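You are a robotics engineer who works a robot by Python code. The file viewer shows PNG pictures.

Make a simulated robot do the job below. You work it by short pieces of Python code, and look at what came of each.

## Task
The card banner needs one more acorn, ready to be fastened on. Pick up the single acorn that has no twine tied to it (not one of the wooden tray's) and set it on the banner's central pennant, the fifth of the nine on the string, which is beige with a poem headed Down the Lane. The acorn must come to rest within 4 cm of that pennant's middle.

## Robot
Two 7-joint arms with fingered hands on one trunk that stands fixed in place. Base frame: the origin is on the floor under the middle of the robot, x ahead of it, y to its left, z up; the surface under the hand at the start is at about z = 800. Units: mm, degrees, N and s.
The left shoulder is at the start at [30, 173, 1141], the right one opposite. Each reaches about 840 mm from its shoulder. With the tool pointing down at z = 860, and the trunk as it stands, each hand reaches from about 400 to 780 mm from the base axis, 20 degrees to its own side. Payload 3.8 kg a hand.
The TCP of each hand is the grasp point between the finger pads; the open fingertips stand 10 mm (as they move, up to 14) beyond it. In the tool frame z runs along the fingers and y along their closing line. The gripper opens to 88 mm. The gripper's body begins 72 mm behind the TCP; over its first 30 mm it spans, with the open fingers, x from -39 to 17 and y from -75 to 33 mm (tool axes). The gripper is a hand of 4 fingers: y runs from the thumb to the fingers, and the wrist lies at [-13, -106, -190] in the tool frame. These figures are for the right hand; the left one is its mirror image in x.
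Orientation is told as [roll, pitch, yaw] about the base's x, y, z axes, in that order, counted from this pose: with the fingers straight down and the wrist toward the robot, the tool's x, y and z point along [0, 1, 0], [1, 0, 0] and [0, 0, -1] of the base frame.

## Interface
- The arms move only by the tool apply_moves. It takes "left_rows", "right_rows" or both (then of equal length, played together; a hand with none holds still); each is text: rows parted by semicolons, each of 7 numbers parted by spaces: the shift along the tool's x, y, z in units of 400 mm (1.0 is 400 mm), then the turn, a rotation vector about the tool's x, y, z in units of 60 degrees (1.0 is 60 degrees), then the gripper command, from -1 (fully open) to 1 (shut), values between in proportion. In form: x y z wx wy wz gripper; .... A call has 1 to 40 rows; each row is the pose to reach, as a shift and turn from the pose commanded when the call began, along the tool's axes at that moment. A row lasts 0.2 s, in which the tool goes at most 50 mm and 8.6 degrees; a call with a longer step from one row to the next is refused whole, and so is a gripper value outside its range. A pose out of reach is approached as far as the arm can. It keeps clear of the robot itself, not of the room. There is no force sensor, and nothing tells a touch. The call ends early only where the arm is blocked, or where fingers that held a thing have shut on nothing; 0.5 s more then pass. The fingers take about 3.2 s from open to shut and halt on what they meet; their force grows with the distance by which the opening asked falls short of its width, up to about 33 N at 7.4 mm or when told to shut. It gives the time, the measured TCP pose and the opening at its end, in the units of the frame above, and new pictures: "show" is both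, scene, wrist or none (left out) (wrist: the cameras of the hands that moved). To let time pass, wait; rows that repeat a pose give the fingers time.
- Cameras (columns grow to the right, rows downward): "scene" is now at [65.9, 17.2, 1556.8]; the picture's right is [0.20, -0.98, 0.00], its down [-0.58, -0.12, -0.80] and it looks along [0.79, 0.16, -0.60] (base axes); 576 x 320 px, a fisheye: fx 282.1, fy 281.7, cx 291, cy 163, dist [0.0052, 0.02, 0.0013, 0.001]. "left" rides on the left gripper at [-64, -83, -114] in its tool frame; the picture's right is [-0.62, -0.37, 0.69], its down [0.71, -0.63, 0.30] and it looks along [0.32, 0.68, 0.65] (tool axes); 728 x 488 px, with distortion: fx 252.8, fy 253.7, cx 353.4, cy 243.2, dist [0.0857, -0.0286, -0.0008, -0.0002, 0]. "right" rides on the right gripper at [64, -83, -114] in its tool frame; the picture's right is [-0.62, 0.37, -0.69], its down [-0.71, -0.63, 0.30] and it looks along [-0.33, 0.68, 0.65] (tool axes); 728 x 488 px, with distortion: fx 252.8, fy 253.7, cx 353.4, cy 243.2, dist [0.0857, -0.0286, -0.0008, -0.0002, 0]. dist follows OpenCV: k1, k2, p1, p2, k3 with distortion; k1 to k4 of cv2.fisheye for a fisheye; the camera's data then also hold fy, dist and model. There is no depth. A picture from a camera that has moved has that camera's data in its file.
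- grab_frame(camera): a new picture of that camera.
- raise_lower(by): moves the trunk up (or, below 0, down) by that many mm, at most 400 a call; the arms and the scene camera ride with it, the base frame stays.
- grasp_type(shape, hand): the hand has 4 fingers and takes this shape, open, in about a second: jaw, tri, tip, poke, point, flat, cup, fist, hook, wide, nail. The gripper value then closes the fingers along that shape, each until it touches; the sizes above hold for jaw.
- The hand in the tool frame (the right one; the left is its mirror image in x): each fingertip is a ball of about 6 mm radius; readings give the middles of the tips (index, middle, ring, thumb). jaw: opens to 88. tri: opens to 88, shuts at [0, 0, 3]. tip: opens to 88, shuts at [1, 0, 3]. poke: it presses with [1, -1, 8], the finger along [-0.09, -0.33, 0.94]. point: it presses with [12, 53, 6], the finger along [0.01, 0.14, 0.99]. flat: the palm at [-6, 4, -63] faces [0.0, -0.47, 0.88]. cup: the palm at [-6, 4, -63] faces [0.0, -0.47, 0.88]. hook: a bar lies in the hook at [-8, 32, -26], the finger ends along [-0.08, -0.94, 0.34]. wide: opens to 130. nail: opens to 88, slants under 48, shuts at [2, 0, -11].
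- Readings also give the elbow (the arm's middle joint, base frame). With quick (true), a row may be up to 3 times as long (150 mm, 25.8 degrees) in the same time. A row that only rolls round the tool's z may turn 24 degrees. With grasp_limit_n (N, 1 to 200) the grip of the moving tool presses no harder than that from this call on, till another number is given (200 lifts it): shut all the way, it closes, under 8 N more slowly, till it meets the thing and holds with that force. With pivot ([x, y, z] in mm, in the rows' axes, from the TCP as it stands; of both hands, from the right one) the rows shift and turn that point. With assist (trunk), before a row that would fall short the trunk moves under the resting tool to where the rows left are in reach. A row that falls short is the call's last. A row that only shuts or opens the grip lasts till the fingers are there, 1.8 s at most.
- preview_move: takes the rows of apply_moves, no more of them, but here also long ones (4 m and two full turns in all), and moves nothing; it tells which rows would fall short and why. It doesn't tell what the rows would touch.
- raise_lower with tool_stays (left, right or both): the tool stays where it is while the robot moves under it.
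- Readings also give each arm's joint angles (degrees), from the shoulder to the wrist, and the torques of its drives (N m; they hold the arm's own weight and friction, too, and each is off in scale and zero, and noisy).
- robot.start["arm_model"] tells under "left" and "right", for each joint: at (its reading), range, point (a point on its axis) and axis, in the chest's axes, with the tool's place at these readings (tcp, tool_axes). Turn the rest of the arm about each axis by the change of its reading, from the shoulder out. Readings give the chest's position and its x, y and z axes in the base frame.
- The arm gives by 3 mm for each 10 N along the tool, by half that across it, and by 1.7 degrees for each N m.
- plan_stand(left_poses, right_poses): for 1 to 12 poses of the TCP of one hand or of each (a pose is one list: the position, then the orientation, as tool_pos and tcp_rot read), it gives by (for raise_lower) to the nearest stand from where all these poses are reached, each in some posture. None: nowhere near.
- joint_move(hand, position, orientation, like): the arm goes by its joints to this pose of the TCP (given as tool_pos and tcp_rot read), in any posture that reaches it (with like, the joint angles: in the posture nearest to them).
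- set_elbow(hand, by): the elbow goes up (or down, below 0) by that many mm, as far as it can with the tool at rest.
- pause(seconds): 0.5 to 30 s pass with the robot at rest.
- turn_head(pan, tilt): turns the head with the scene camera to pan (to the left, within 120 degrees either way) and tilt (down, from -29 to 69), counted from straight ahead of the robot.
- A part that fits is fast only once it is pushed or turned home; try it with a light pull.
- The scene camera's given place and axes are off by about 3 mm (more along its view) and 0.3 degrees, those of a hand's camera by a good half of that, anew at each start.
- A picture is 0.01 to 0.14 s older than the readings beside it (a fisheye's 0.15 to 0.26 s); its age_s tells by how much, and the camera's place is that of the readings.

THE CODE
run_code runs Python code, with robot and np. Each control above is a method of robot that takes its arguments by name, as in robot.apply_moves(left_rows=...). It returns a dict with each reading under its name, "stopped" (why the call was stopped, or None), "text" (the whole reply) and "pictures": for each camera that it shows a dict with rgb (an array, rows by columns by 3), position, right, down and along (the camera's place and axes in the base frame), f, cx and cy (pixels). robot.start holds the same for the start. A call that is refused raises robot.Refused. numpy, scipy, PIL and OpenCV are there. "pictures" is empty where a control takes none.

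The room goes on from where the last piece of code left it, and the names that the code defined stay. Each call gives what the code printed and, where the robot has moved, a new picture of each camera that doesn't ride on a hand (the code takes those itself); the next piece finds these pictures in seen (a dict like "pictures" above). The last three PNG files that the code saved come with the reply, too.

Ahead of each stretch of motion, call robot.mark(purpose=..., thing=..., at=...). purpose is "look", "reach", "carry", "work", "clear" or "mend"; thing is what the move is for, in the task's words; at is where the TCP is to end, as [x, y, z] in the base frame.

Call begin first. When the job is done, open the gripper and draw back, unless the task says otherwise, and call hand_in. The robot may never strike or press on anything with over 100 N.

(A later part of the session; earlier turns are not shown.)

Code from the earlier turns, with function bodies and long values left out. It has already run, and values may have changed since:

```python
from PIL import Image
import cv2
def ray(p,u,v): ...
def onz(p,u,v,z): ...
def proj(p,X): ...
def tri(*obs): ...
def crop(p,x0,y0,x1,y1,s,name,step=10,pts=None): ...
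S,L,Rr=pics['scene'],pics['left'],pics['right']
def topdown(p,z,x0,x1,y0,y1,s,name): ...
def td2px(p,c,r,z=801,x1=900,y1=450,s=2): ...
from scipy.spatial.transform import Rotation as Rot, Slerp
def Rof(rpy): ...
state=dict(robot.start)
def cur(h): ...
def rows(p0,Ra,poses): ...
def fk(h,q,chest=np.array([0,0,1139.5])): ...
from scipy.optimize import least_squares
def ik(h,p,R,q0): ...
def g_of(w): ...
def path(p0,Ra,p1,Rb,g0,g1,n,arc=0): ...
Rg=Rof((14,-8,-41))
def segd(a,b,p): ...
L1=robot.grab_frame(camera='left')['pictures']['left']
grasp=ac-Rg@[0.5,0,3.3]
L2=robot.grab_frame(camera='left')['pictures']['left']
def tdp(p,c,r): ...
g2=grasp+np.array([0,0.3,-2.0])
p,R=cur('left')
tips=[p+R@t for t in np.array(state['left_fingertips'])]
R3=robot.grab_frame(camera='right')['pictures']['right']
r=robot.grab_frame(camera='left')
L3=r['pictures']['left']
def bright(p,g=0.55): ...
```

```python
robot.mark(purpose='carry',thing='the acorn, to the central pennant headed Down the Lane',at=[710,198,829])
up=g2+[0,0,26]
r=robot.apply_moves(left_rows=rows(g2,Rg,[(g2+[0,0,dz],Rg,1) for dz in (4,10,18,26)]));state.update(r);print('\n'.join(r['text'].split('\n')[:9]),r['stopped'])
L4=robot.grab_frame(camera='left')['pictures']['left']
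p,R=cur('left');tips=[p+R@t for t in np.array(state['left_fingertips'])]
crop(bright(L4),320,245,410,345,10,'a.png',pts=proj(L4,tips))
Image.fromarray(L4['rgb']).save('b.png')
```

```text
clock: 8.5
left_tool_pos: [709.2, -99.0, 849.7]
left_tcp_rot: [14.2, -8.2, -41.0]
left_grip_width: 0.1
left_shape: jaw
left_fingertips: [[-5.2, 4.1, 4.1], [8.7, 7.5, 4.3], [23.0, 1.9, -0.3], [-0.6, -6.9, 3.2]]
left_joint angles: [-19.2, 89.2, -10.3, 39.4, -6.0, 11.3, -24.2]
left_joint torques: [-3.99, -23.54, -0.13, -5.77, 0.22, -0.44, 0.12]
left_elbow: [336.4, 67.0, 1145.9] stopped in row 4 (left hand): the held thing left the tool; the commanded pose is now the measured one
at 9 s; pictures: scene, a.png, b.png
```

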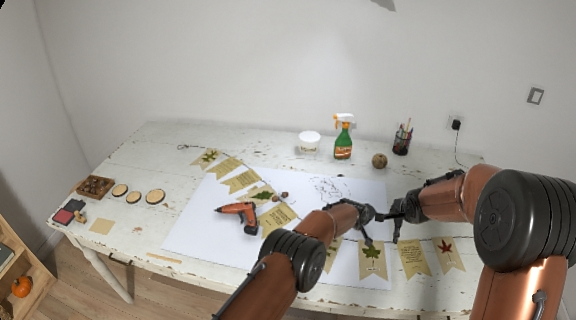

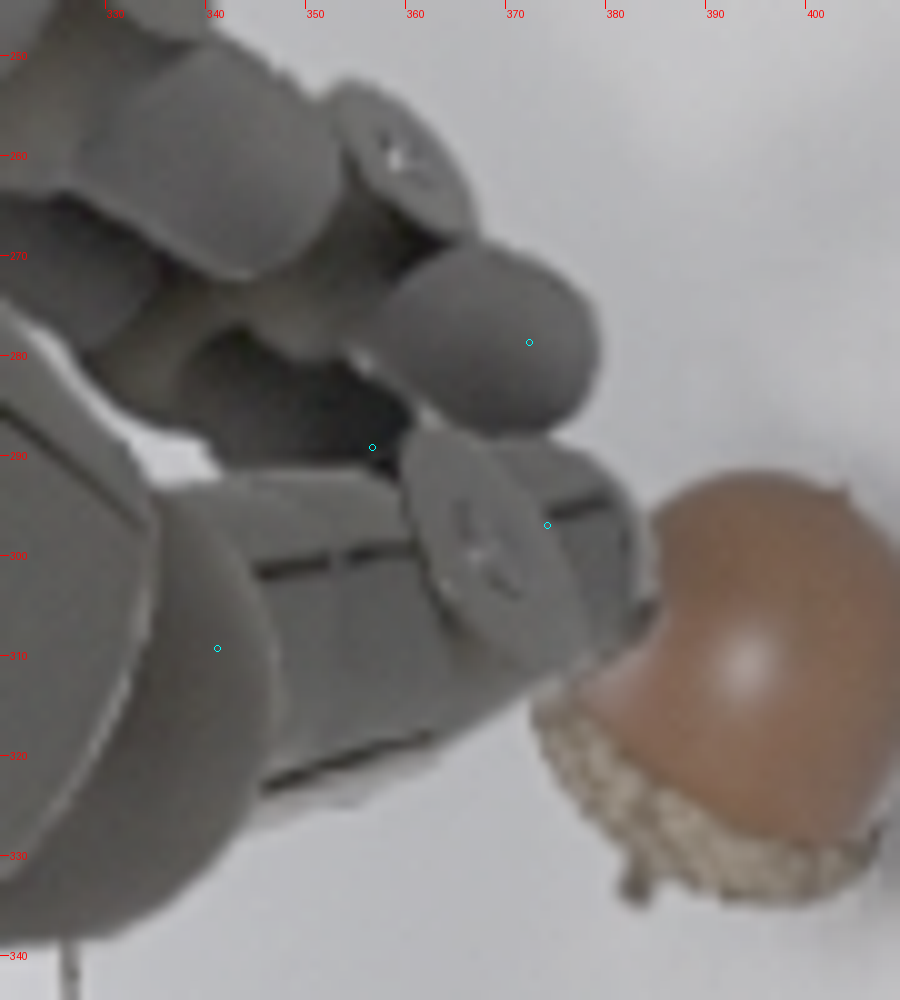

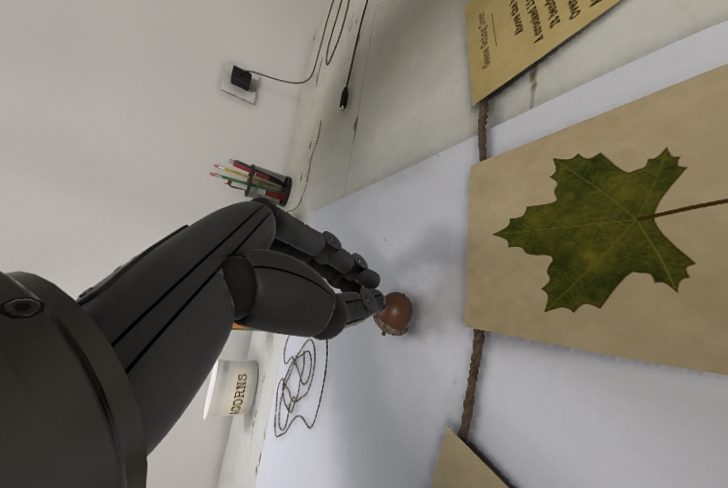

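```python
R4=robot.grab_frame(camera='right')['pictures']['right']
L4=robot.grab_frame(camera='left')['pictures']['left']
views={'L':(L,0),'L1':(L1,0),'L2':(L2,0),'L4':(L4,0),'R':(Rr,1),'S':(S,2)}
def rect(p,cx,cy,z,h,s=4):
    xs=cx+np.arange(h*s,-h*s-1,-1)/s;ys=cy+np.arange(h*s,-h*s-1,-1)/s
    XX,YY=np.meshgrid(xs,ys,indexing='ij');P=np.stack([XX.ravel(),YY.ravel(),np.full(XX.size,z)],1)
    c=P-p['position'];a=c@p['along']
    if (a<=0).any() or (np.hypot(c@p['right'],c@p['down'])>1.7*a).any(): return None
    uv=proj(p,P).astype(np.float32);H,W=p['rgb'].shape[:2]
    if uv.min()<0 or uv[:,0].max()>W-1 or uv[:,1].max()>H-1: return None
    g=cv2.cvtColor(p['rgb'],cv2.COLOR_RGB2GRAY).astype(np.float32)
    return cv2.GaussianBlur(cv2.remap(g,uv[:,0].reshape(XX.shape),uv[:,1].reshape(XX.shape),cv2.INTER_CUBIC),(0,0),2)
# features picked in the top-down picture of the right camera (z=801)
feat={'p7TL':(1078,450,814),'p7TR':(1260,434,814),'m1':(1174,474,813),'m2':(1110,520,813),'m3':(1236,520,813),'m4':(1142,586,812),'m5':(1220,586,812),'mlab':(1186,676,811),'p7n':(1190,706,810),
'p6TL':(797,398,814),'p6TR':(976,438,814),'o1':(892,440,814),'o2':(934,478,813),'o3':(845,446,814),'o4':(940,552,812),'o5':(800,505,813),'o6':(805,572,812),'o7':(900,608,811),'olab':(838,648,811),'p6n':(830,677,810),'speck':(640,524,809),'p8TL':(1348,420,813),'p5TR':(637,299,814),'tw':(792,103,810),'sp1':(1181,272,809)}
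obs={}
for n,(c,r_,z) in feat.items():
    X=onz(*td2px(Rr,c,r_),z);h=8 if n!='sp1' else 4
    T=rect(Rr,X[0],X[1],z,h)
    if T is None: continue
    o={'R':proj(Rr,X)[0]}
    for k,(p_,_) in views.items():
        if k=='R':continue
        I=rect(p_,X[0],X[1],z,h+9)
        if I is None: continue
        m=cv2.matchTemplate(I,T,cv2.TM_CCOEFF_NORMED);_,mx,_,loc=cv2.minMaxLoc(m)
        if mx>(0.88 if n!='sp1' else 0.7) and 0<loc[0]<72 and 0<loc[1]<72 and not(n=='sp1' and k=='S'):
            o[k]=proj(p_,[X[0]+9-loc[1]/4,X[1]+9-loc[0]/4,z])[0]
    if len(o)>2 or (len(o)==2 and 'S' not in o): obs[n]=(X,o)
    print(n,list(o))
vk=list(views);fk_=list(obs)
def adj(p,m,e=np.zeros(6)):
    A=np.array([p['right'],p['down'],p['along']]).T;q=dict(p)
    B=A@Rot.from_rotvec(m[3:]+e[3:],degrees=True).as_matrix()
    q['position']=p['position']+A@(m[:3]+e[:3]);q['right'],q['down'],q['along']=B.T;return q
def unpack(x): return x[:18].reshape(3,6),x[18:18+6*len(vk)].reshape(-1,6),x[18+6*len(vk):].reshape(-1,3)
def res(x):
    M,E,Xs=unpack(x);out=[(M[:2]/[1.5,1.5,2,.17,.17,.17]).ravel(),M[2]/[3,3,5,.3,.3,.3],(E/[.3,.3,.3,.06,.06,.06]).ravel()]
    for i,k in enumerate(vk):
        q=adj(views[k][0],M[views[k][1]],E[i]);idx=[j for j,n in enumerate(fk_) if k in obs[n][1]]
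        if idx: out.append(((proj(q,Xs[idx])-np.array([obs[fk_[j]][1][k] for j in idx]))/0.3).ravel())
    return np.concatenate(out)
x0=np.r_[np.zeros(18+6*len(vk)),np.array([obs[n][0] for n in fk_]).ravel()]
s=least_squares(res,x0,loss='soft_l1',f_scale=2);M,E,Xs=unpack(s.x)
print(M.round(2),E.round(2),np.sqrt(np.mean(s.fun**2)))
sd=unpack(np.sqrt(np.diag(np.linalg.inv(s.jac.T@s.jac))))[2]
for n,X,d in zip(fk_,Xs,sd): print(n,X.round(1),d.round(1))
V={k:adj(views[k][0],M[views[k][1]],E[i]) for i,k in enumerate(vk)}
print('acorn before',tri((V['L1'],425.3,286.2),(V['L2'],371,290.8),(V['R'],264.3,208.4)))
crop(bright(L4),355,275,430,350,12,'a.png')
crop(bright(R4),230,170,310,250,10,'b.png')
```

```text
p7TL ['R', 'L1', 'L2', 'L4', 'S']
p7TR ['R', 'L1', 'L2', 'L4']
m1 ['R', 'L1', 'L4', 'S']
m2 ['R', 'L1', 'L2', 'L4', 'S']
m3 ['R', 'L1', 'L2', 'L4', 'S']
m4 ['R', 'S']
m5 ['R', 'S']
mlab ['R']
p7n ['R', 'S']
p6TL ['R', 'L', 'S']
p6TR ['R', 'L', 'L1']
o1 ['R', 'L', 'S']
o2 ['R', 'L', 'S']
o3 ['R', 'L', 'S']
o4 ['R', 'L', 'S']
o5 ['R', 'L', 'S']
o6 ['R', 'L', 'S']
o7 ['R', 'L', 'S']
olab ['R', 'L']
p8TL ['R', 'L1', 'L2', 'L4']
p5TR ['R', 'L']
tw ['R', 'L', 'L1', 'L2', 'L4']
sp1 ['R', 'L1', 'L4']
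[[-0.43  0.7   2.51 -0.2   0.04  0.07]
 [ 1.1   0.31 -0.94  0.02  0.06 -0.  ]
 [ 1.08  0.83  0.87 -0.09  0.09  0.08]] [[ 0.03  0.05  0.09 -0.04  0.01  0.  ]
 [-0.02 -0.23 -0.77  0.02 -0.01  0.  ]
 [-0.02  1.7  -0.1  -0.06 -0.    0.  ]
 [-0.01 -0.47  1.14  0.06  0.01  0.  ]
 [ 0.04  0.01 -0.02  0.    0.01 -0.  ]
 [ 0.01  0.01  0.   -0.    0.    0.  ]] 0.7549231483254415
p7TL [668.6 -90.  812.7] [1.8 1.1 1.8]
p7TR [ 677.  -178.8  812.4] [1.8 1.3 1.9]
m1 [ 657.  -136.3  813. ] [2.  1.2 2.5]
m2 [ 635.9 -105.5  810.7] [1.6 1.  2. ]
m3 [ 636.  -166.8  811. ] [1.6 1.2 1.9]
p6TL [694.4  46.3 811.5] [1.9 1.2 1.7]
p6TR [674.2 -40.8 812.6] [1.8 1.1 1.7]
o1 [6.739e+02 1.000e-01 8.129e+02] [1.9 1.1 1.7]
o2 [655.7 -20.1 812.2] [1.8 1.1 1.7]
o3 [671.2  23.1 812.1] [1.9 1.1 1.7]
o4 [621.  -22.4 809.4] [1.7 1.1 1.7]
o5 [643.8  45.9 809.8] [1.8 1.1 1.6]
o6 [611.7  44.2 808. ] [1.7 1.1 1.6]
o7 [593.8  -2.6 808.2] [1.7 1.1 1.7]
olab [574.4  28.  807.7] [1.6 1.1 1.7]
p8TL [ 686.2 -221.7  809.4] [1.7 1.5 1.8]
p5TR [745.  126.  809.2] [2.1 1.3 1.7]
tw [841.2  50.2 809. ] [2.3 1.4 1.6]
sp1 [ 758.3 -140.6  808.7] [2.5 1.3 2.1]
acorn before (array([711.59361429, -98.95578665, 822.08693248]), [0.2, 0.0, 0.2])
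at 9 s; pictures: a.png, b.png
```

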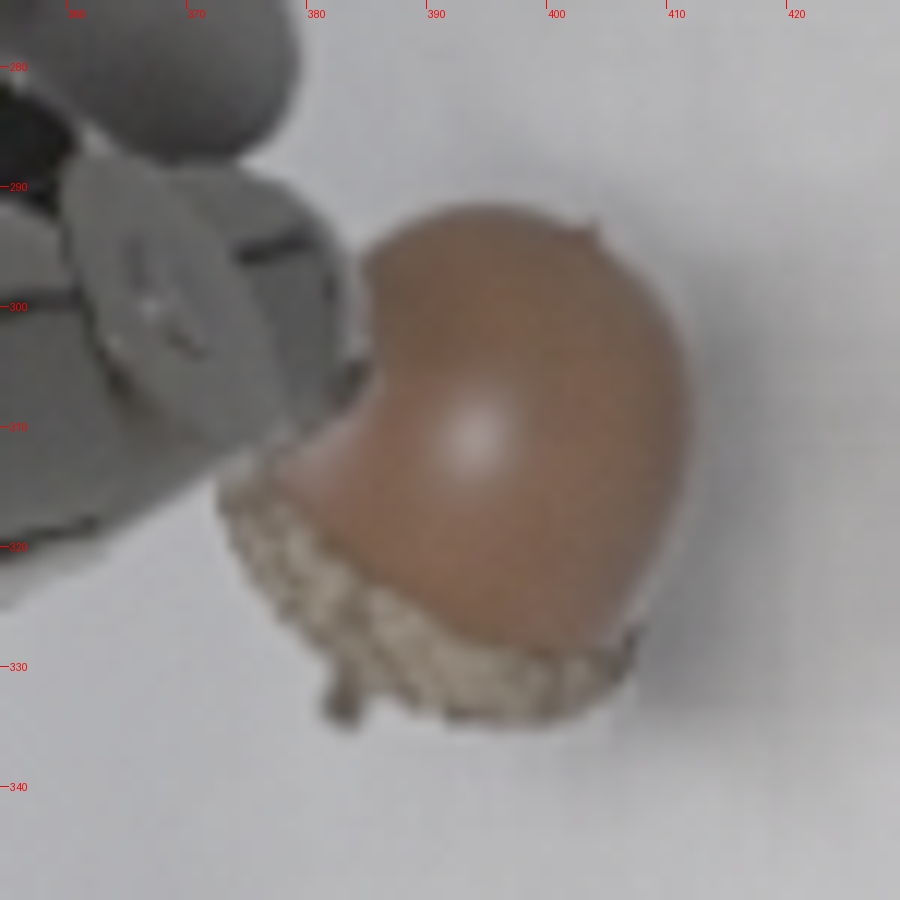

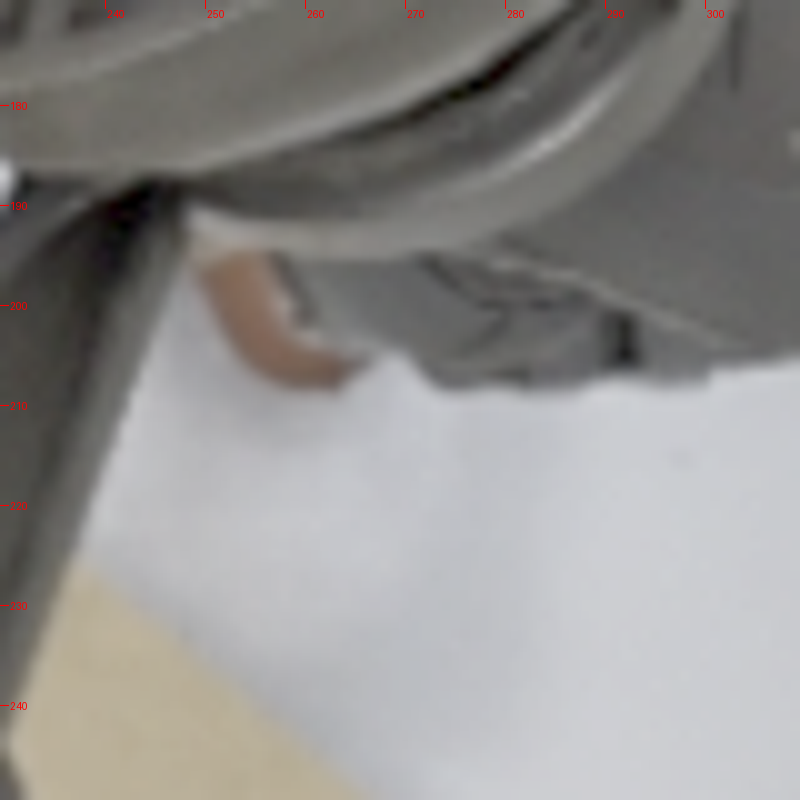

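```python
def res2(x):
    M,E,Xs=unpack(x);r_=res(x).copy()
    r_[18:18+6*len(vk)]=(E/[.7,.7,.7,.08,.08,.08]).ravel();return r_
s=least_squares(res2,s.x,loss='soft_l1',f_scale=2);M,E,Xs=unpack(s.x)
print(M.round(2),E.round(2));print({n:round(X[2],1) for n,X in zip(fk_,Xs)})
V={k:adj(views[k][0],M[views[k][1]],E[i]) for i,k in enumerate(vk)}
print('acorn before',tri((V['L1'],425.3,286.2),(V['L2'],371,290.8),(V['R'],264.3,208.4)))
for z in (816,818,820):
    pts=[onz(V['L4'],u,v,z) for u,v in [(393,313),(403.6,294),(382.7,334.3),(390.3,321.3)]]
    d=pts[2]-pts[1];d2=pts[3]-pts[1]
    print(z,np.round(pts,1).tolist(),np.degrees(np.arctan2(d[1],d[0])),np.degrees(np.arctan2(d2[1],d2[0])), onz(V['R'],258.5,198.5,z).round(1))
p4,R4_=cur('left')
for rpy in [(10,-5,-35),(10,-4,-33),(8,-5,-33)]:
    print(rpy,robot.preview_move(left_rows=rows(p4,R4_,[([713,-85,818],Rof(rpy),0)]))['text'].split('\n')[0],ik('left',np.array([713,-85,818]),Rof(rpy),np.array(state['left_joint angles']))[0].round())
```

```text
[[-0.23  0.81  2.33 -0.17  0.03  0.07]
 [ 0.97  0.37 -1.16  0.    0.06  0.  ]
 [ 0.98  0.77  0.33 -0.09  0.09  0.09]] [[ 0.12  0.18  0.34 -0.05  0.01 -0.01]
 [-0.11 -0.43 -0.98  0.02 -0.02  0.01]
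 [-0.03  1.56 -0.18 -0.05 -0.01 -0.01]
 [-0.03 -0.72  1.17  0.04  0.02  0.02]
 [ 0.2   0.08 -0.14  0.    0.01  0.  ]
 [ 0.05  0.04  0.01 -0.01  0.01  0.01]]
{'p7TL': np.float64(812.5), 'p7TR': np.float64(812.3), 'm1': np.float64(813.0), 'm2': np.float64(810.6), 'm3': np.float64(810.9), 'p6TL': np.float64(811.4), 'p6TR': np.float64(812.5), 'o1': np.float64(812.8), 'o2': np.float64(812.0), 'o3': np.float64(812.0), 'o4': np.float64(809.2), 'o5': np.float64(809.7), 'o6': np.float64(808.0), 'o7': np.float64(808.1), 'olab': np.float64(807.6), 'p8TL': np.float64(809.3), 'p5TR': np.float64(809.1), 'tw': np.float64(808.9), 'sp1': np.float64(808.6)}
acorn before (array([711.46942844, -99.08657112, 822.00359551]), [0.2, 0.0, 0.2])
816 [[723.8, -84.5, 816.0], [715.2, -98.8, 816.0], [732.2, -68.1, 816.0], [725.6, -78.6, 816.0]] 61.009069870230206 62.93158273764312 [720.7 -84.8 816. ]
818 [[721.3, -84.9, 818.0], [712.8, -98.8, 818.0], [729.6, -68.7, 818.0], [723.0, -79.0, 818.0]] 61.00906987023016 62.93158273764324 [719.1 -84.9 818. ]
820 [[718.7, -85.2, 820.0], [710.5, -98.9, 820.0], [726.9, -69.3, 820.0], [720.4, -79.4, 820.0]] 61.00906987023012 62.93158273764334 [717.6 -84.9 820. ]
(10, -5, -35) every row is in reach [-16. 102. -11.  16.  -5.  26. -20.]
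(10, -4, -33) every row is in reach [-16. 103. -13.  13.  -6.  28. -15.]
(8, -5, -33) every row is in reach [-15. 103. -11.  13.  -5.  27. -18.]
at 9 s; pictures: scene
```

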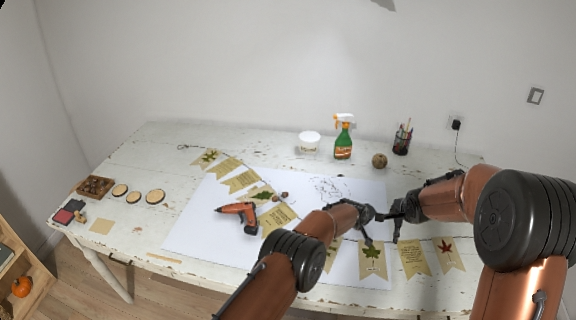

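```python
Rg2=Rof((11,-8,-31))
ac=np.array([720,-85,816.8])
gr=ac-Rg2@[-0.5,0,3]
p0,Ra=cur('left')
mid=gr+[-2,-1,27]
P=path(p0,Ra,mid,Rg2,g_of(6),g_of(38),7)
P+= [(mid+(gr-mid)*s_,Rg2,g_of(38)) for s_ in (0.15,0.4,0.68,0.9,1)]
print(gr,robot.preview_move(left_rows=rows(p0,Ra,P))['text'],ik('left',gr,Rg2,np.array(state['left_joint angles']))[0].round())
if robot.preview_move(left_rows=rows(p0,Ra,P))['text'].startswith('every'):
    robot.mark(purpose='mend',thing='the single acorn with no twine, gripped anew after it slipped',at=gr.round().tolist())
    r=robot.apply_moves(left_rows=rows(p0,Ra,P));state.update(r);print('\n'.join(r['text'].split('\n')[:9]),r['stopped'])
    L5=robot.grab_frame(camera='left')['pictures']['left']
    p,R=cur('left');tips=[p+R@t for t in np.array(state['left_fingertips'])];print(np.round(tips,1))
    crop(bright(L5),310,230,430,360,8,'a.png',pts=proj(adj(L5,M[0]),tips+[p+R@[0,0,1]]))
```

```text
[719.59527619 -84.85203031 819.81069819] every row is in reach
left fingertips at the last pose, as now bent (base frame): [[721.0, -90.0, 816.0], [730.0, -80.0, 819.0], [732.0, -66.0, 825.0], [714.0, -80.0, 816.0]] [-18.  99. -18.  24.  -5.  18. -10.]
clock: 11.4
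left_tool_pos: [720.3, -83.5, 819.4]
left_tcp_rot: [11.1, -8.0, -31.1]
left_grip_width: 36.7
left_shape: jaw
left_fingertips: [[-4.1, 25.2, 4.8], [8.9, 24.7, 2.7], [23.1, 24.1, 0.4], [-0.1, -24.7, 1.6]]
left_joint angles: [-18.9, 98.9, -20.0, 24.5, -2.2, 17.4, -11.1]
left_joint torques: [-4.06, -24.7, -0.81, -5.54, 0.21, -0.59, 0.14]
left_elbow: [329.5, 61.0, 1095.8] None
[[740.7 -99.4 817.5]
 [746.1 -88.3 821.9]
 [752.  -76.1 826.8]
 [699.7 -70.8 814.4]]
at 11 s; pictures: scene, a.png
```

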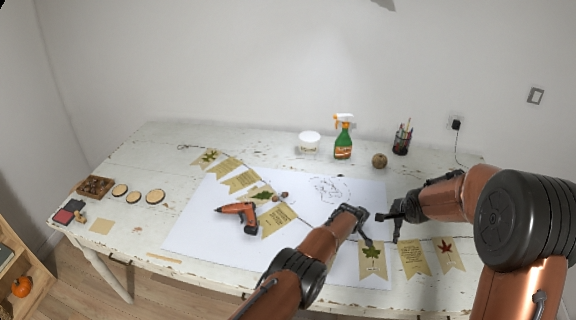

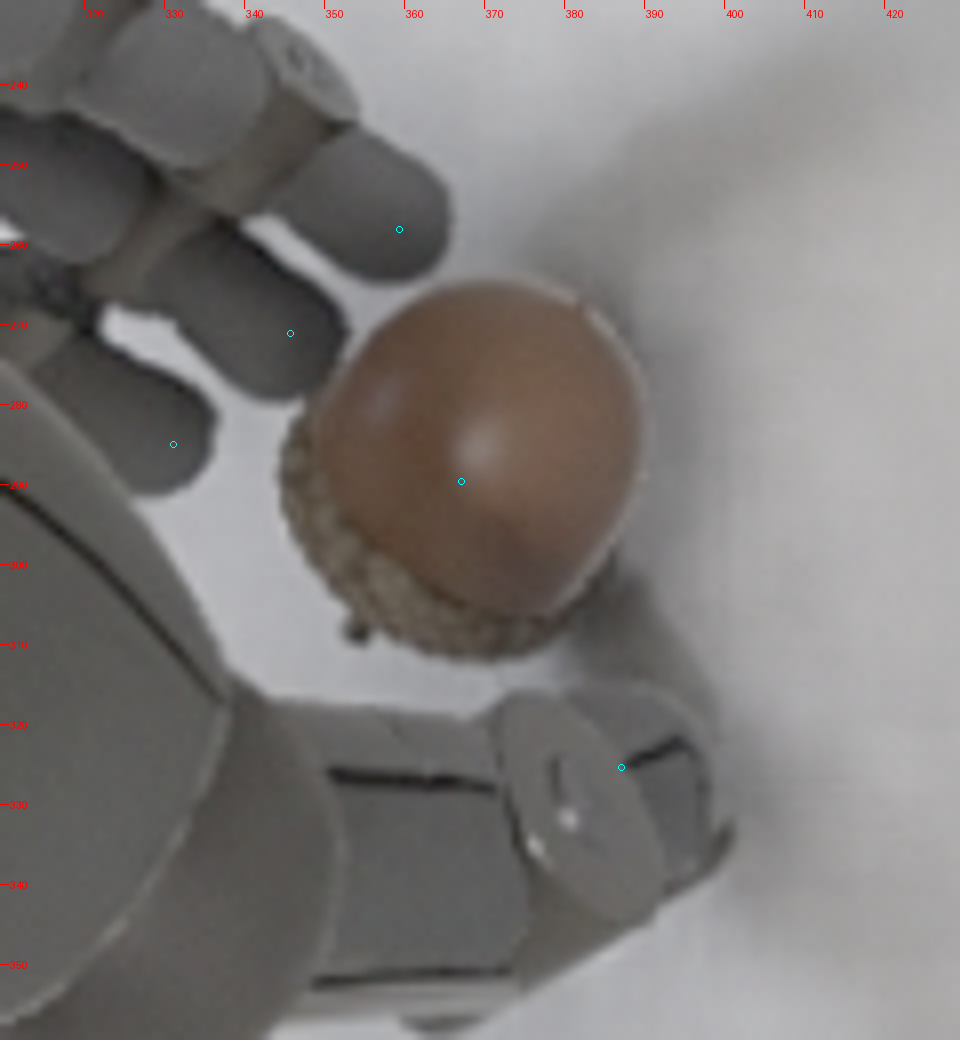

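```python
g3=gr+[0,0,-1.3]
r=robot.apply_moves(left_rows=rows(gr,Rg2,[(g3,Rg2,g_of(31)),(g3,Rg2,1)]),grasp_limit_n=6);state.update(r);print('\n'.join(r['text'].split('\n')[:9]),r['stopped'])
L6=robot.grab_frame(camera='left')['pictures']['left']
p,R=cur('left');tips=[p+R@t for t in np.array(state['left_fingertips'])];print(np.round(tips,1))
crop(bright(L6),310,230,430,360,8,'a.png',pts=proj(adj(L6,M[0]),tips+[p+R@[0,0,1]]))
```

```text
clock: 13.2
left_tool_pos: [719.9, -83.9, 818.3]
left_tcp_rot: [11.1, -8.0, -31.1]
left_grip_width: 17.6
left_shape: jaw
left_fingertips: [[-4.8, 13.8, 4.2], [9.0, 13.2, 3.0], [23.1, 7.4, 0.2], [-0.4, -18.1, 1.2]]
left_joint angles: [-18.6, 99.5, -20.1, 23.3, -2.2, 17.9, -11.1]
left_joint torques: [-3.86, -24.1, -0.78, -5.94, 0.22, -0.48, 0.13]
left_elbow: [329.3, 63.1, 1089.1] None
[[730.2 -94.7 815.2]
 [736.1 -82.7 818.9]
 [737.4 -67.9 823.5]
 [704.6 -74.9 814.5]]
at 13 s; pictures: scene, a.png
```

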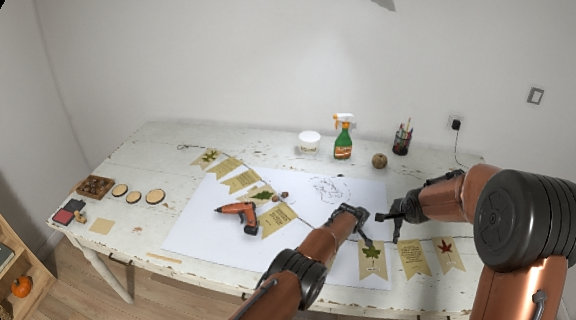

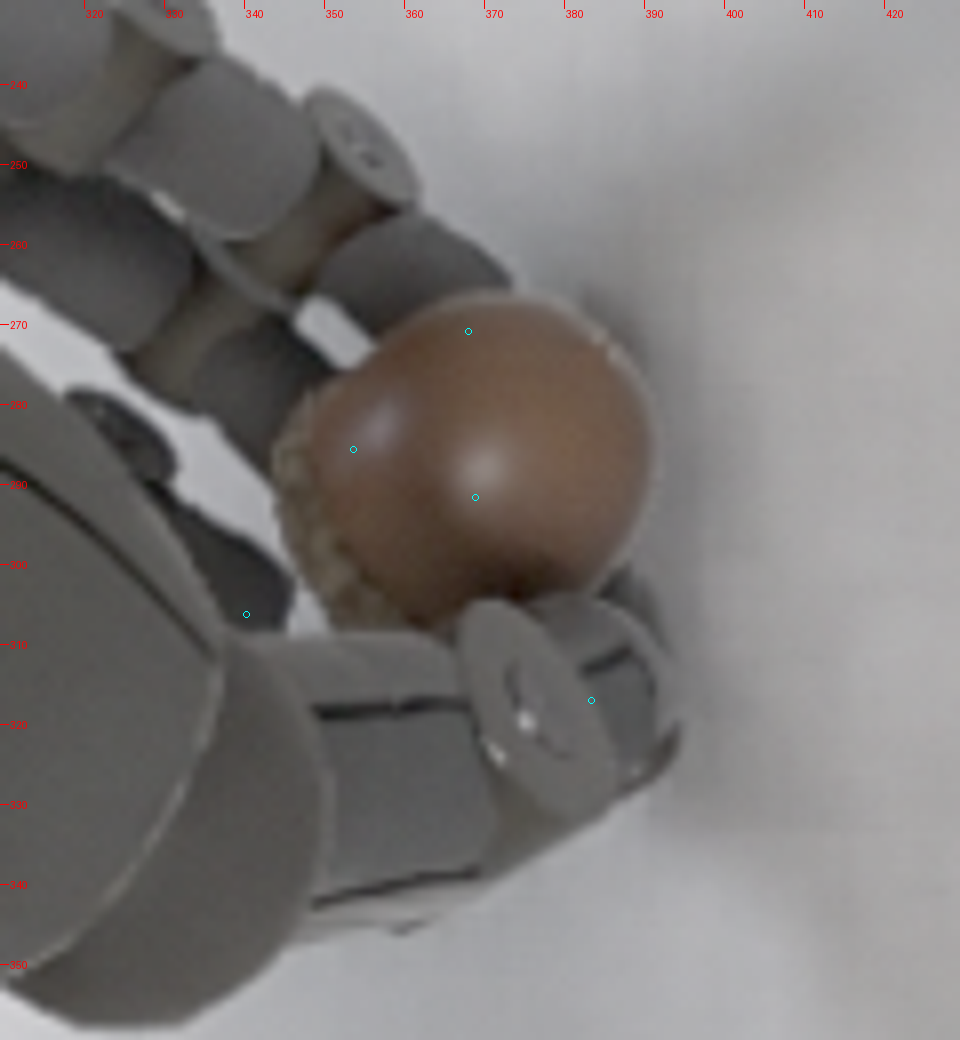

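```python
robot.mark(purpose='carry',thing='the acorn, to the central pennant headed Down the Lane',at=[718,200,821])
up=g3+[-2,1,28]
r=robot.apply_moves(left_rows=rows(g3,Rg2,[(g3+(up-g3)*dz/28,Rg2,1) for dz in (4,11,20,28)]));state.update(r);print('\n'.join(r['text'].split('\n')[:9]),r['stopped'])
L7=robot.grab_frame(camera='left')['pictures']['left']
crop(bright(L7),310,230,430,360,8,'a.png')
c=[onz(V['L'],u,v,z) for u,v,z in [(387.6,147,812),(433.2,125.3,812),(434.8,216.3,807.5),(410,202,808.5)]];print(np.round(c),(c[0]+c[2])/2)
c2=[onz(V['S'],u,v,z) for u,v,z in [(283,200,812),(297.7,215,812),(261,239.3,807.5),(262,226.5,808.5)]];print(np.round(c2),(c2[0]+c2[2])/2)
print('gun label',tri((V['S'],250.5,221),(V['L'],386.7,214.7)))
topdown(V['L'],810,560,880,80,420,3,'b.png')
```

```text
clock: 14.5
left_tool_pos: [717.6, -83.4, 846.6]
left_tcp_rot: [11.1, -8.1, -31.1]
left_grip_width: 16.8
left_shape: jaw
left_fingertips: [[-4.8, 13.8, 4.2], [9.0, 13.2, 3.0], [23.1, 7.4, 0.2], [-0.4, -18.1, 1.2]]
left_joint angles: [-21.3, 92.0, -19.9, 34.8, -2.2, 14.3, -11.0]
left_joint torques: [-3.56, -23.35, -0.62, -5.85, 0.2, -0.41, 0.1]
left_elbow: [333.6, 58.4, 1135.2] None
[[809. 194. 812.]
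 [745. 124. 812.]
 [614. 227. 808.]
 [670. 237. 808.]] [711.72690389 210.53734942 809.75      ]
[[810. 195. 812.]
 [745. 127. 812.]
 [615. 227. 808.]
 [669. 238. 808.]] [712.25387313 210.85488733 809.75      ]
gun label (array([654.33569084, 271.80801829, 846.10619331]), [0.3, 0.3])
at 14 s; pictures: scene, a.png, b.png
```

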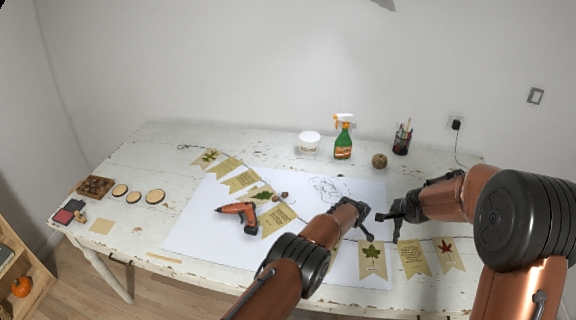

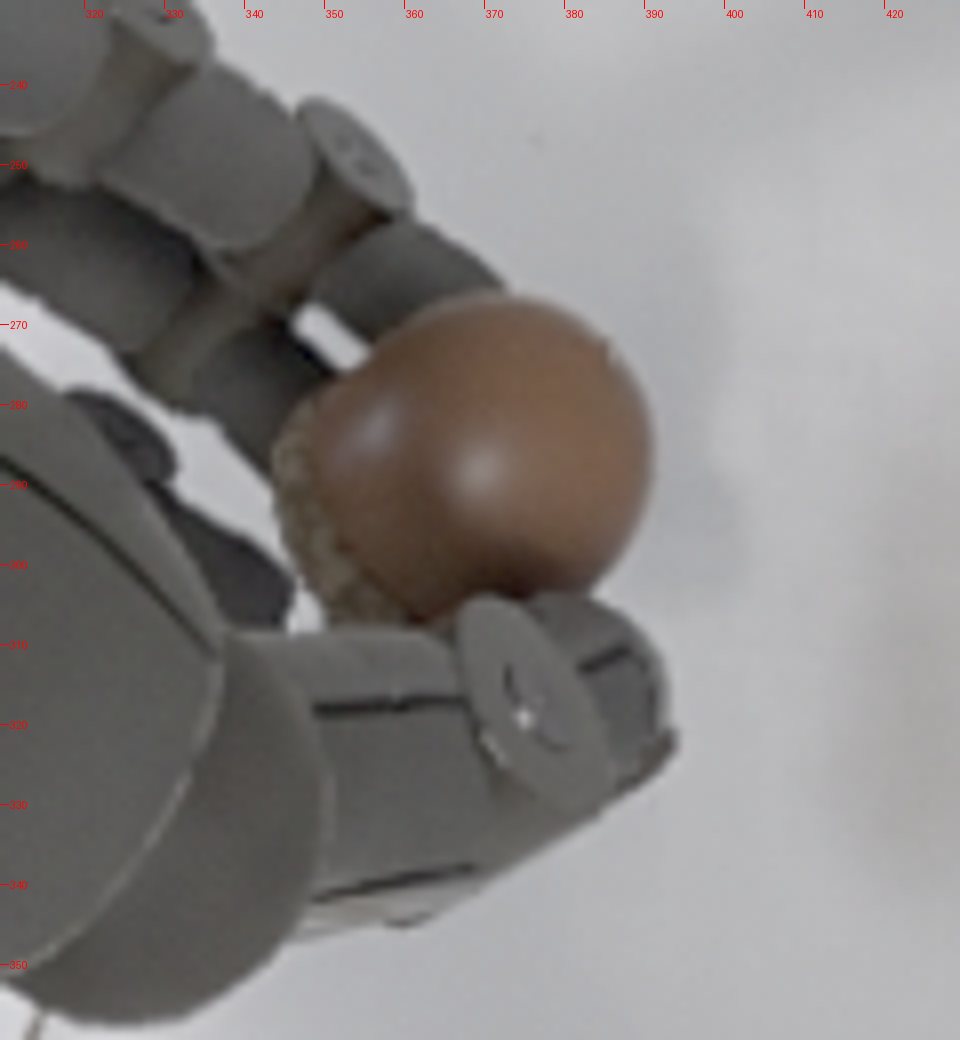

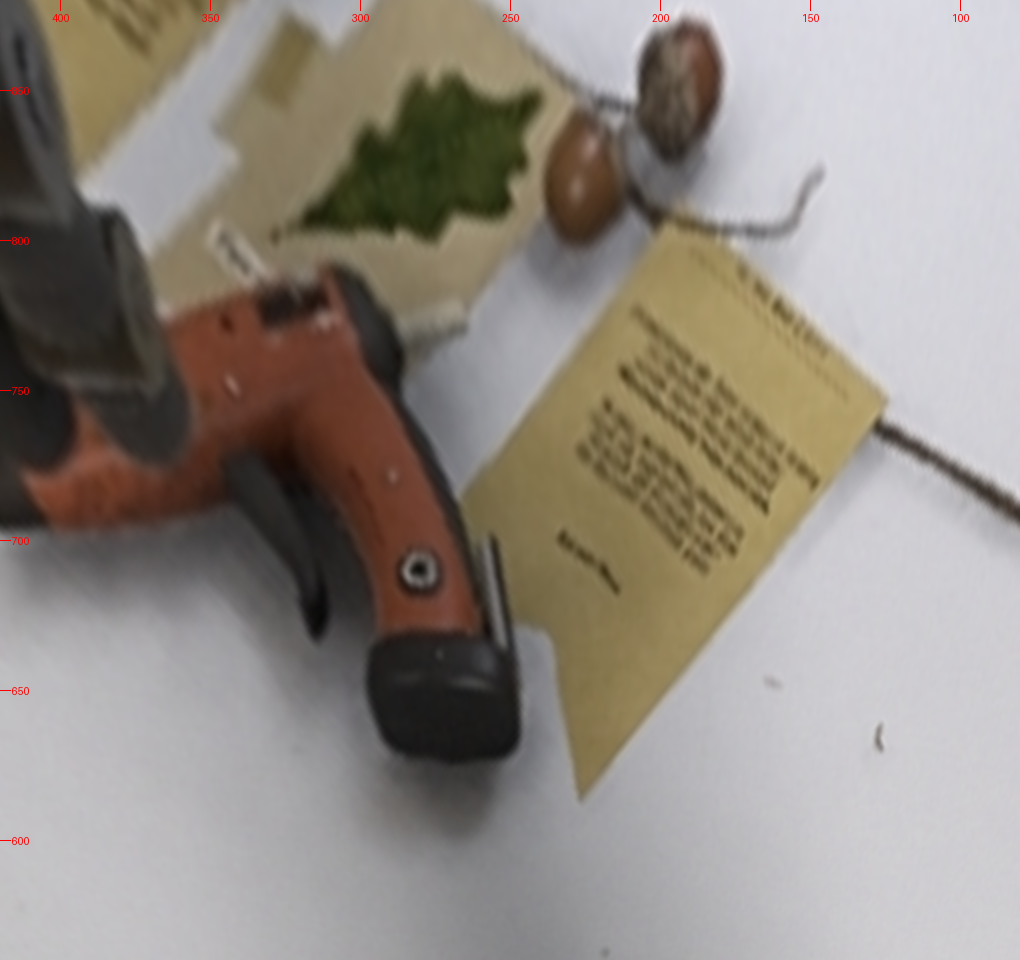

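```python
tgt=np.array([718,204,821.])
for rpy in [(11,-8,-8),(11,-10,20),(5,-10,30),(0,-10,40),(3,-12,40),(0,-12,50),(-4,-12,50),(-4,-12,58)]:
    Rt=Rof(rpy);P=path(up,Rg2,tgt+[0,0,25],Rt,1,1,18,arc=25)+[(tgt,Rt,1)]
    q=np.array(state['left_joint angles']);mx=0
    for p_,R_,_ in P:
        qn,e=ik('left',p_,R_,q);mx=max(mx,abs(qn-q).max());q=qn
    print(rpy,robot.preview_move(left_rows=rows(up,Rg2,P))['text'][:330].replace('\n',' '),q.round(),round(e,1),round(mx))
```

```text
(11, -8, -8) every row is in reach left fingertips at the last pose, as now bent (base frame): [[731.0, 198.0, 818.0], [732.0, 212.0, 822.0], [727.0, 226.0, 826.0], [700.0, 207.0, 817.0]] [ -3.  77. -23.  59.  -2.  -2. -10.] 0.0 4
(11, -10, 20) every row is in reach left fingertips at the last pose, as now bent (base frame): [[733.0, 206.0, 819.0], [727.0, 218.0, 822.0], [716.0, 228.0, 827.0], [701.0, 199.0, 816.0]] [-22.  96. -65.  52.  19.  14.  32.] 0.0 4
(5, -10, 30) every row is in reach left fingertips at the last pose, as now bent (base frame): [[732.0, 208.0, 819.0], [724.0, 219.0, 821.0], [712.0, 228.0, 824.0], [702.0, 196.0, 816.0]] [-22.  97. -69.  50.  22.  19.  42.] 0.0 4
(0, -10, 40) every row is in reach left fingertips at the last pose, as now bent (base frame): [[732.0, 210.0, 820.0], [722.0, 220.0, 820.0], [708.0, 227.0, 822.0], [704.0, 193.0, 816.0]] [-22. 100. -74.  47.  26.  24.  53.] 0.0 5
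(3, -12, 40) every row is in reach left fingertips at the last pose, as now bent (base frame): [[732.0, 210.0, 820.0], [722.0, 220.0, 821.0], [708.0, 226.0, 824.0], [704.0, 194.0, 815.0]] [-22. 103. -78.  45.  24.  28.  57.] 0.0 5
(0, -12, 50) every row is in reach left fingertips at the last pose, as now bent (base frame): [[731.0, 213.0, 820.0], [719.0, 221.0, 821.0], [704.0, 225.0, 823.0], [706.0, 191.0, 815.0]] [-19. 105. -83.  37.  24.  38.  70.] 0.0 6
(-4, -12, 50) every row is in reach left fingertips at the last pose, as now bent (base frame): [[731.0, 212.0, 820.0], [719.0, 221.0, 820.0], [705.0, 225.0, 821.0], [707.0, 191.0, 815.0]] [-23. 105. -83.  44.  29.  30.  67.] 0.0 6
(-4, -12, 58) every row is in reach left fingertips at the last pose, as now bent (base frame): [[730.0, 214.0, 820.0], [717.0, 221.0, 820.0], [702.0, 223.0, 821.0], [709.0, 190.0, 815.0]] [-18. 106. -87.  32.  25.  44.  80.] 0.0 7
at 14 s; pictures: scene
```

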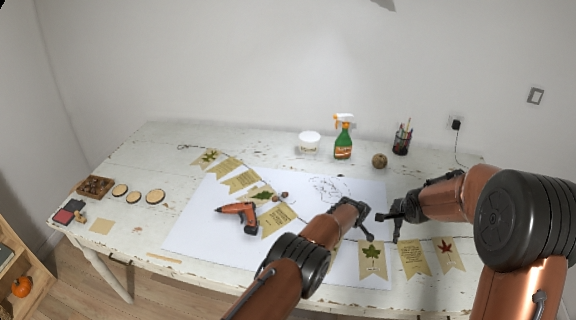

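```python
Rt=Rof((2,-9,40));above=tgt+[0,0,22]
P=path(up,Rg2,above,Rt,1,1,16,arc=25)
t=robot.preview_move(left_rows=rows(up,Rg2,P+[(tgt+[4,0,-3],Rt,1)]))['text'];print(t)
if t.startswith('every'):
    r=robot.apply_moves(left_rows=rows(up,Rg2,P));state.update(r);print('\n'.join(r['text'].split('\n')[:9]),r['stopped'])
    L8=robot.grab_frame(camera='left')['pictures']['left']
    Image.fromarray(L8['rgb']).resize((1456,976),Image.LANCZOS).save('a.png')
    topdown(adj(L8,M[0]),810,560,880,80,420,3,'b.png')
    crop(bright(L8),310,230,430,360,8,'c.png')
```

```text
every row is in reach
left fingertips at the last pose, as now bent (base frame): [[736.0, 210.0, 816.0], [726.0, 220.0, 817.0], [712.0, 227.0, 820.0], [708.0, 193.0, 813.0]]
clock: 18.1
left_tool_pos: [717.0, 204.4, 841.4]
left_tcp_rot: [2.0, -8.9, 40.1]
left_grip_width: 16.9
left_shape: jaw
left_fingertips: [[-4.8, 13.8, 4.2], [9.2, 11.5, 3.1], [23.1, 7.4, 0.2], [0.7, -18.2, 2.3]]
left_joint angles: [-22.6, 97.0, -72.4, 47.4, 22.5, 27.8, 52.3]
left_joint torques: [-4.2, -22.59, -3.99, -2.18, -0.12, -0.29, 0.13]
left_elbow: [335.6, 69.4, 1123.1] None
at 18 s; pictures: scene, a.png, b.png, c.png
```

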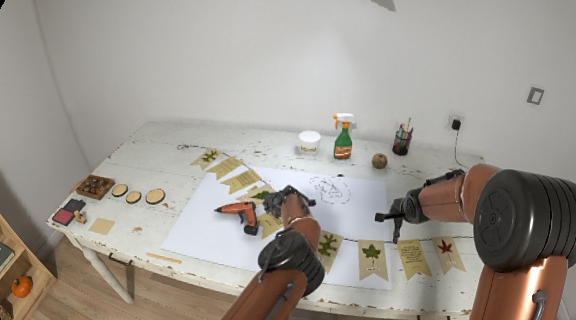

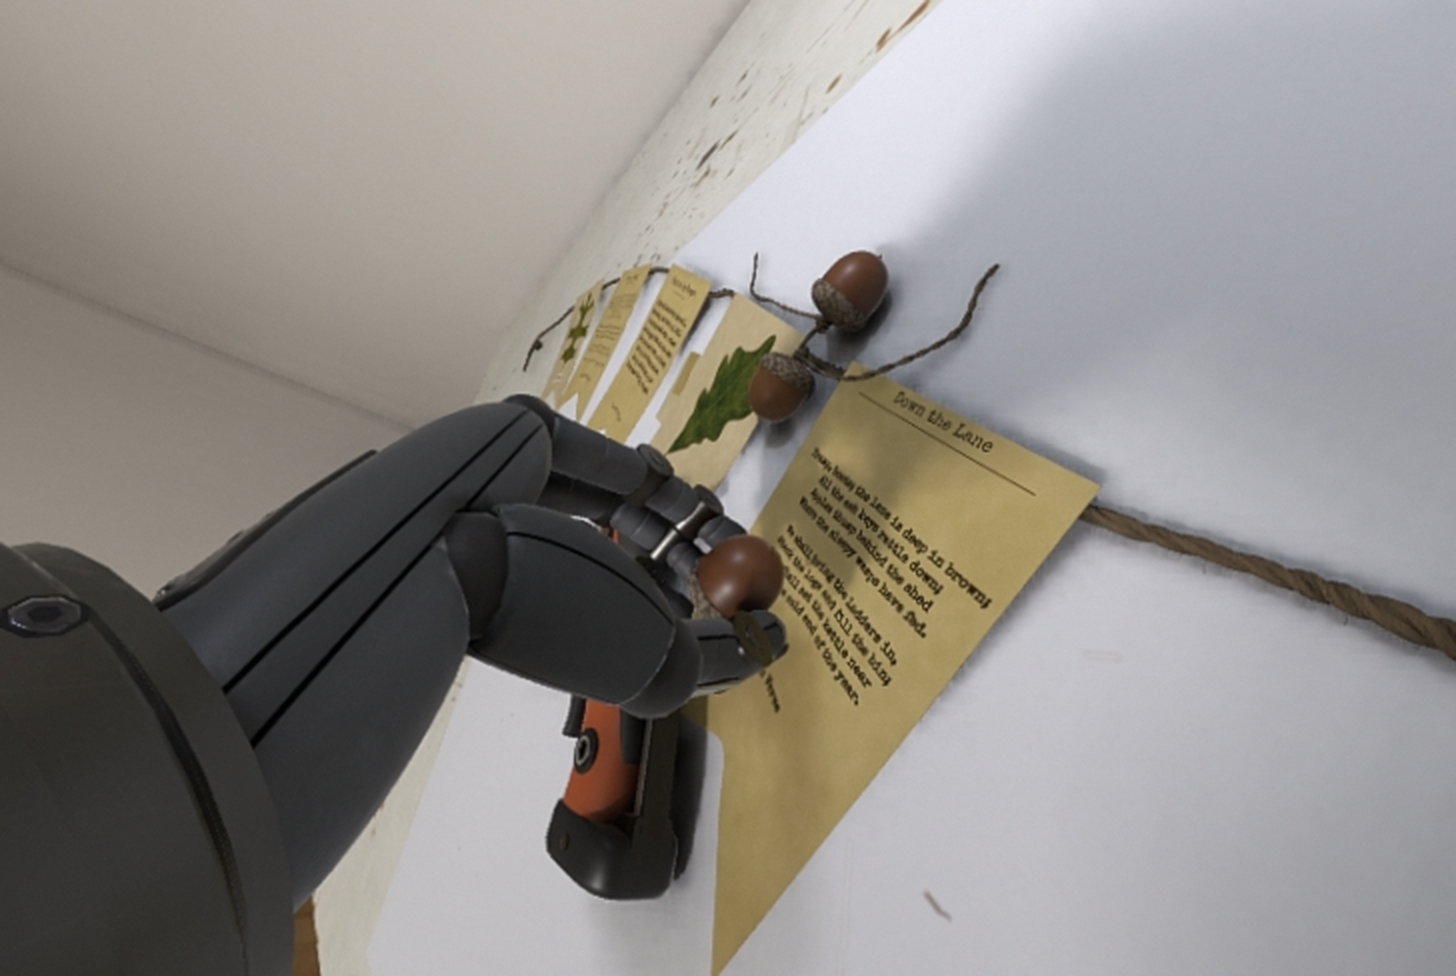

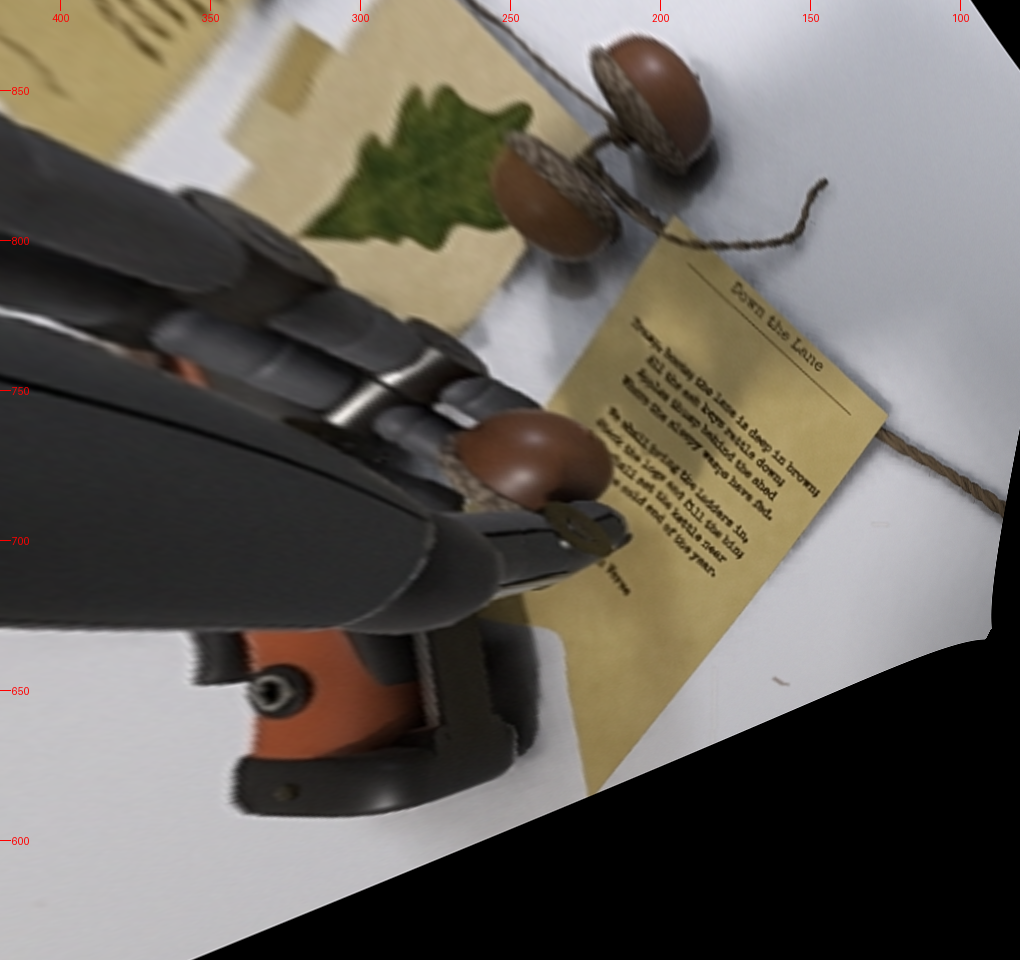

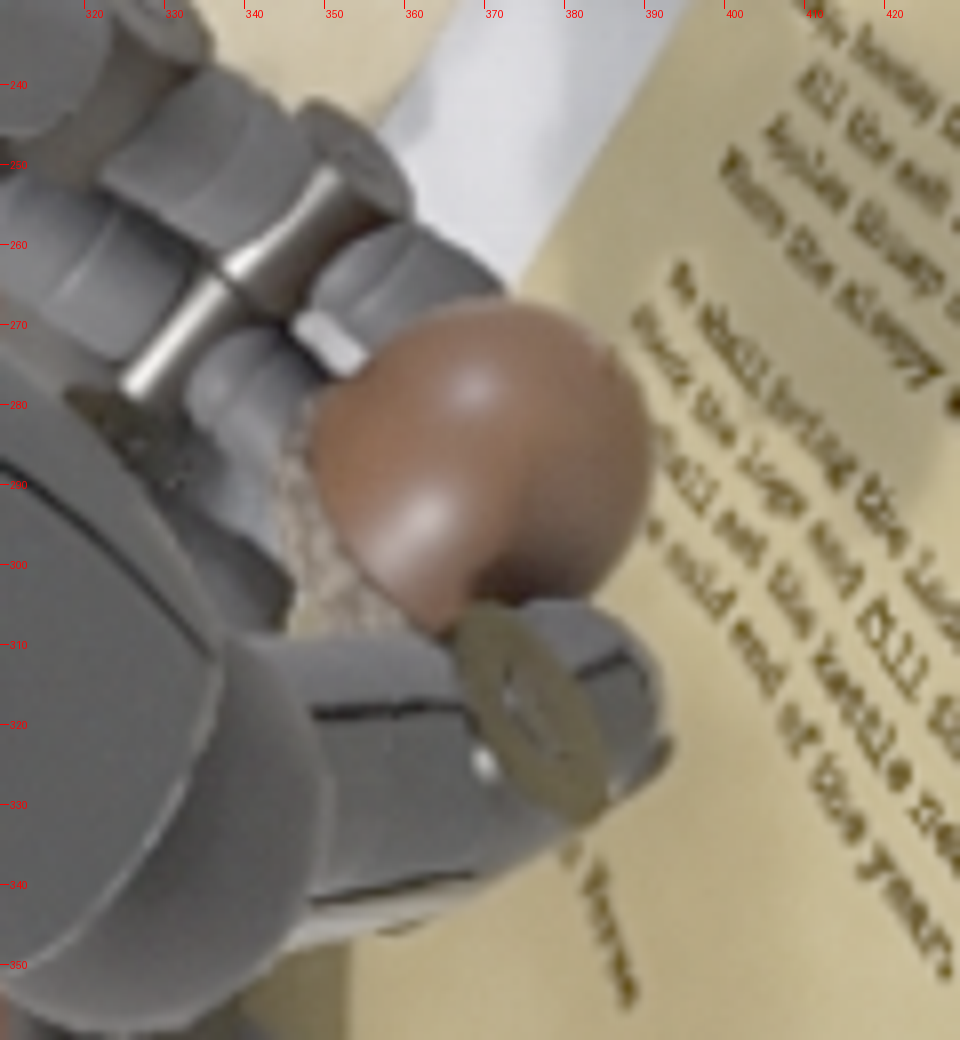

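```python
put=np.array([719,204,820.6])
P=path(above,Rt,put,Rt,1,1,5)
r=robot.apply_moves(left_rows=rows(above,Rt,P));state.update(r);print('\n'.join(r['text'].split('\n')[:9]),r['stopped'])
L9=robot.grab_frame(camera='left')['pictures']['left']
crop(bright(L9,.7),290,210,450,400,6,'c.png')
```

```text
clock: 19.4
left_tool_pos: [718.8, 205.2, 820.1]
left_tcp_rot: [2.1, -9.0, 39.9]
left_grip_width: 16.9
left_shape: jaw
left_fingertips: [[-4.8, 13.8, 4.2], [9.2, 11.5, 3.1], [23.1, 7.4, 0.2], [0.7, -18.2, 2.3]]
left_joint angles: [-20.4, 100.0, -73.6, 43.2, 22.2, 28.5, 55.0]
left_joint torques: [-4.35, -22.89, -3.68, -1.95, -0.01, -0.34, 0.14]
left_elbow: [337.1, 78.9, 1106.0] None
at 19 s; pictures: scene, c.png
```

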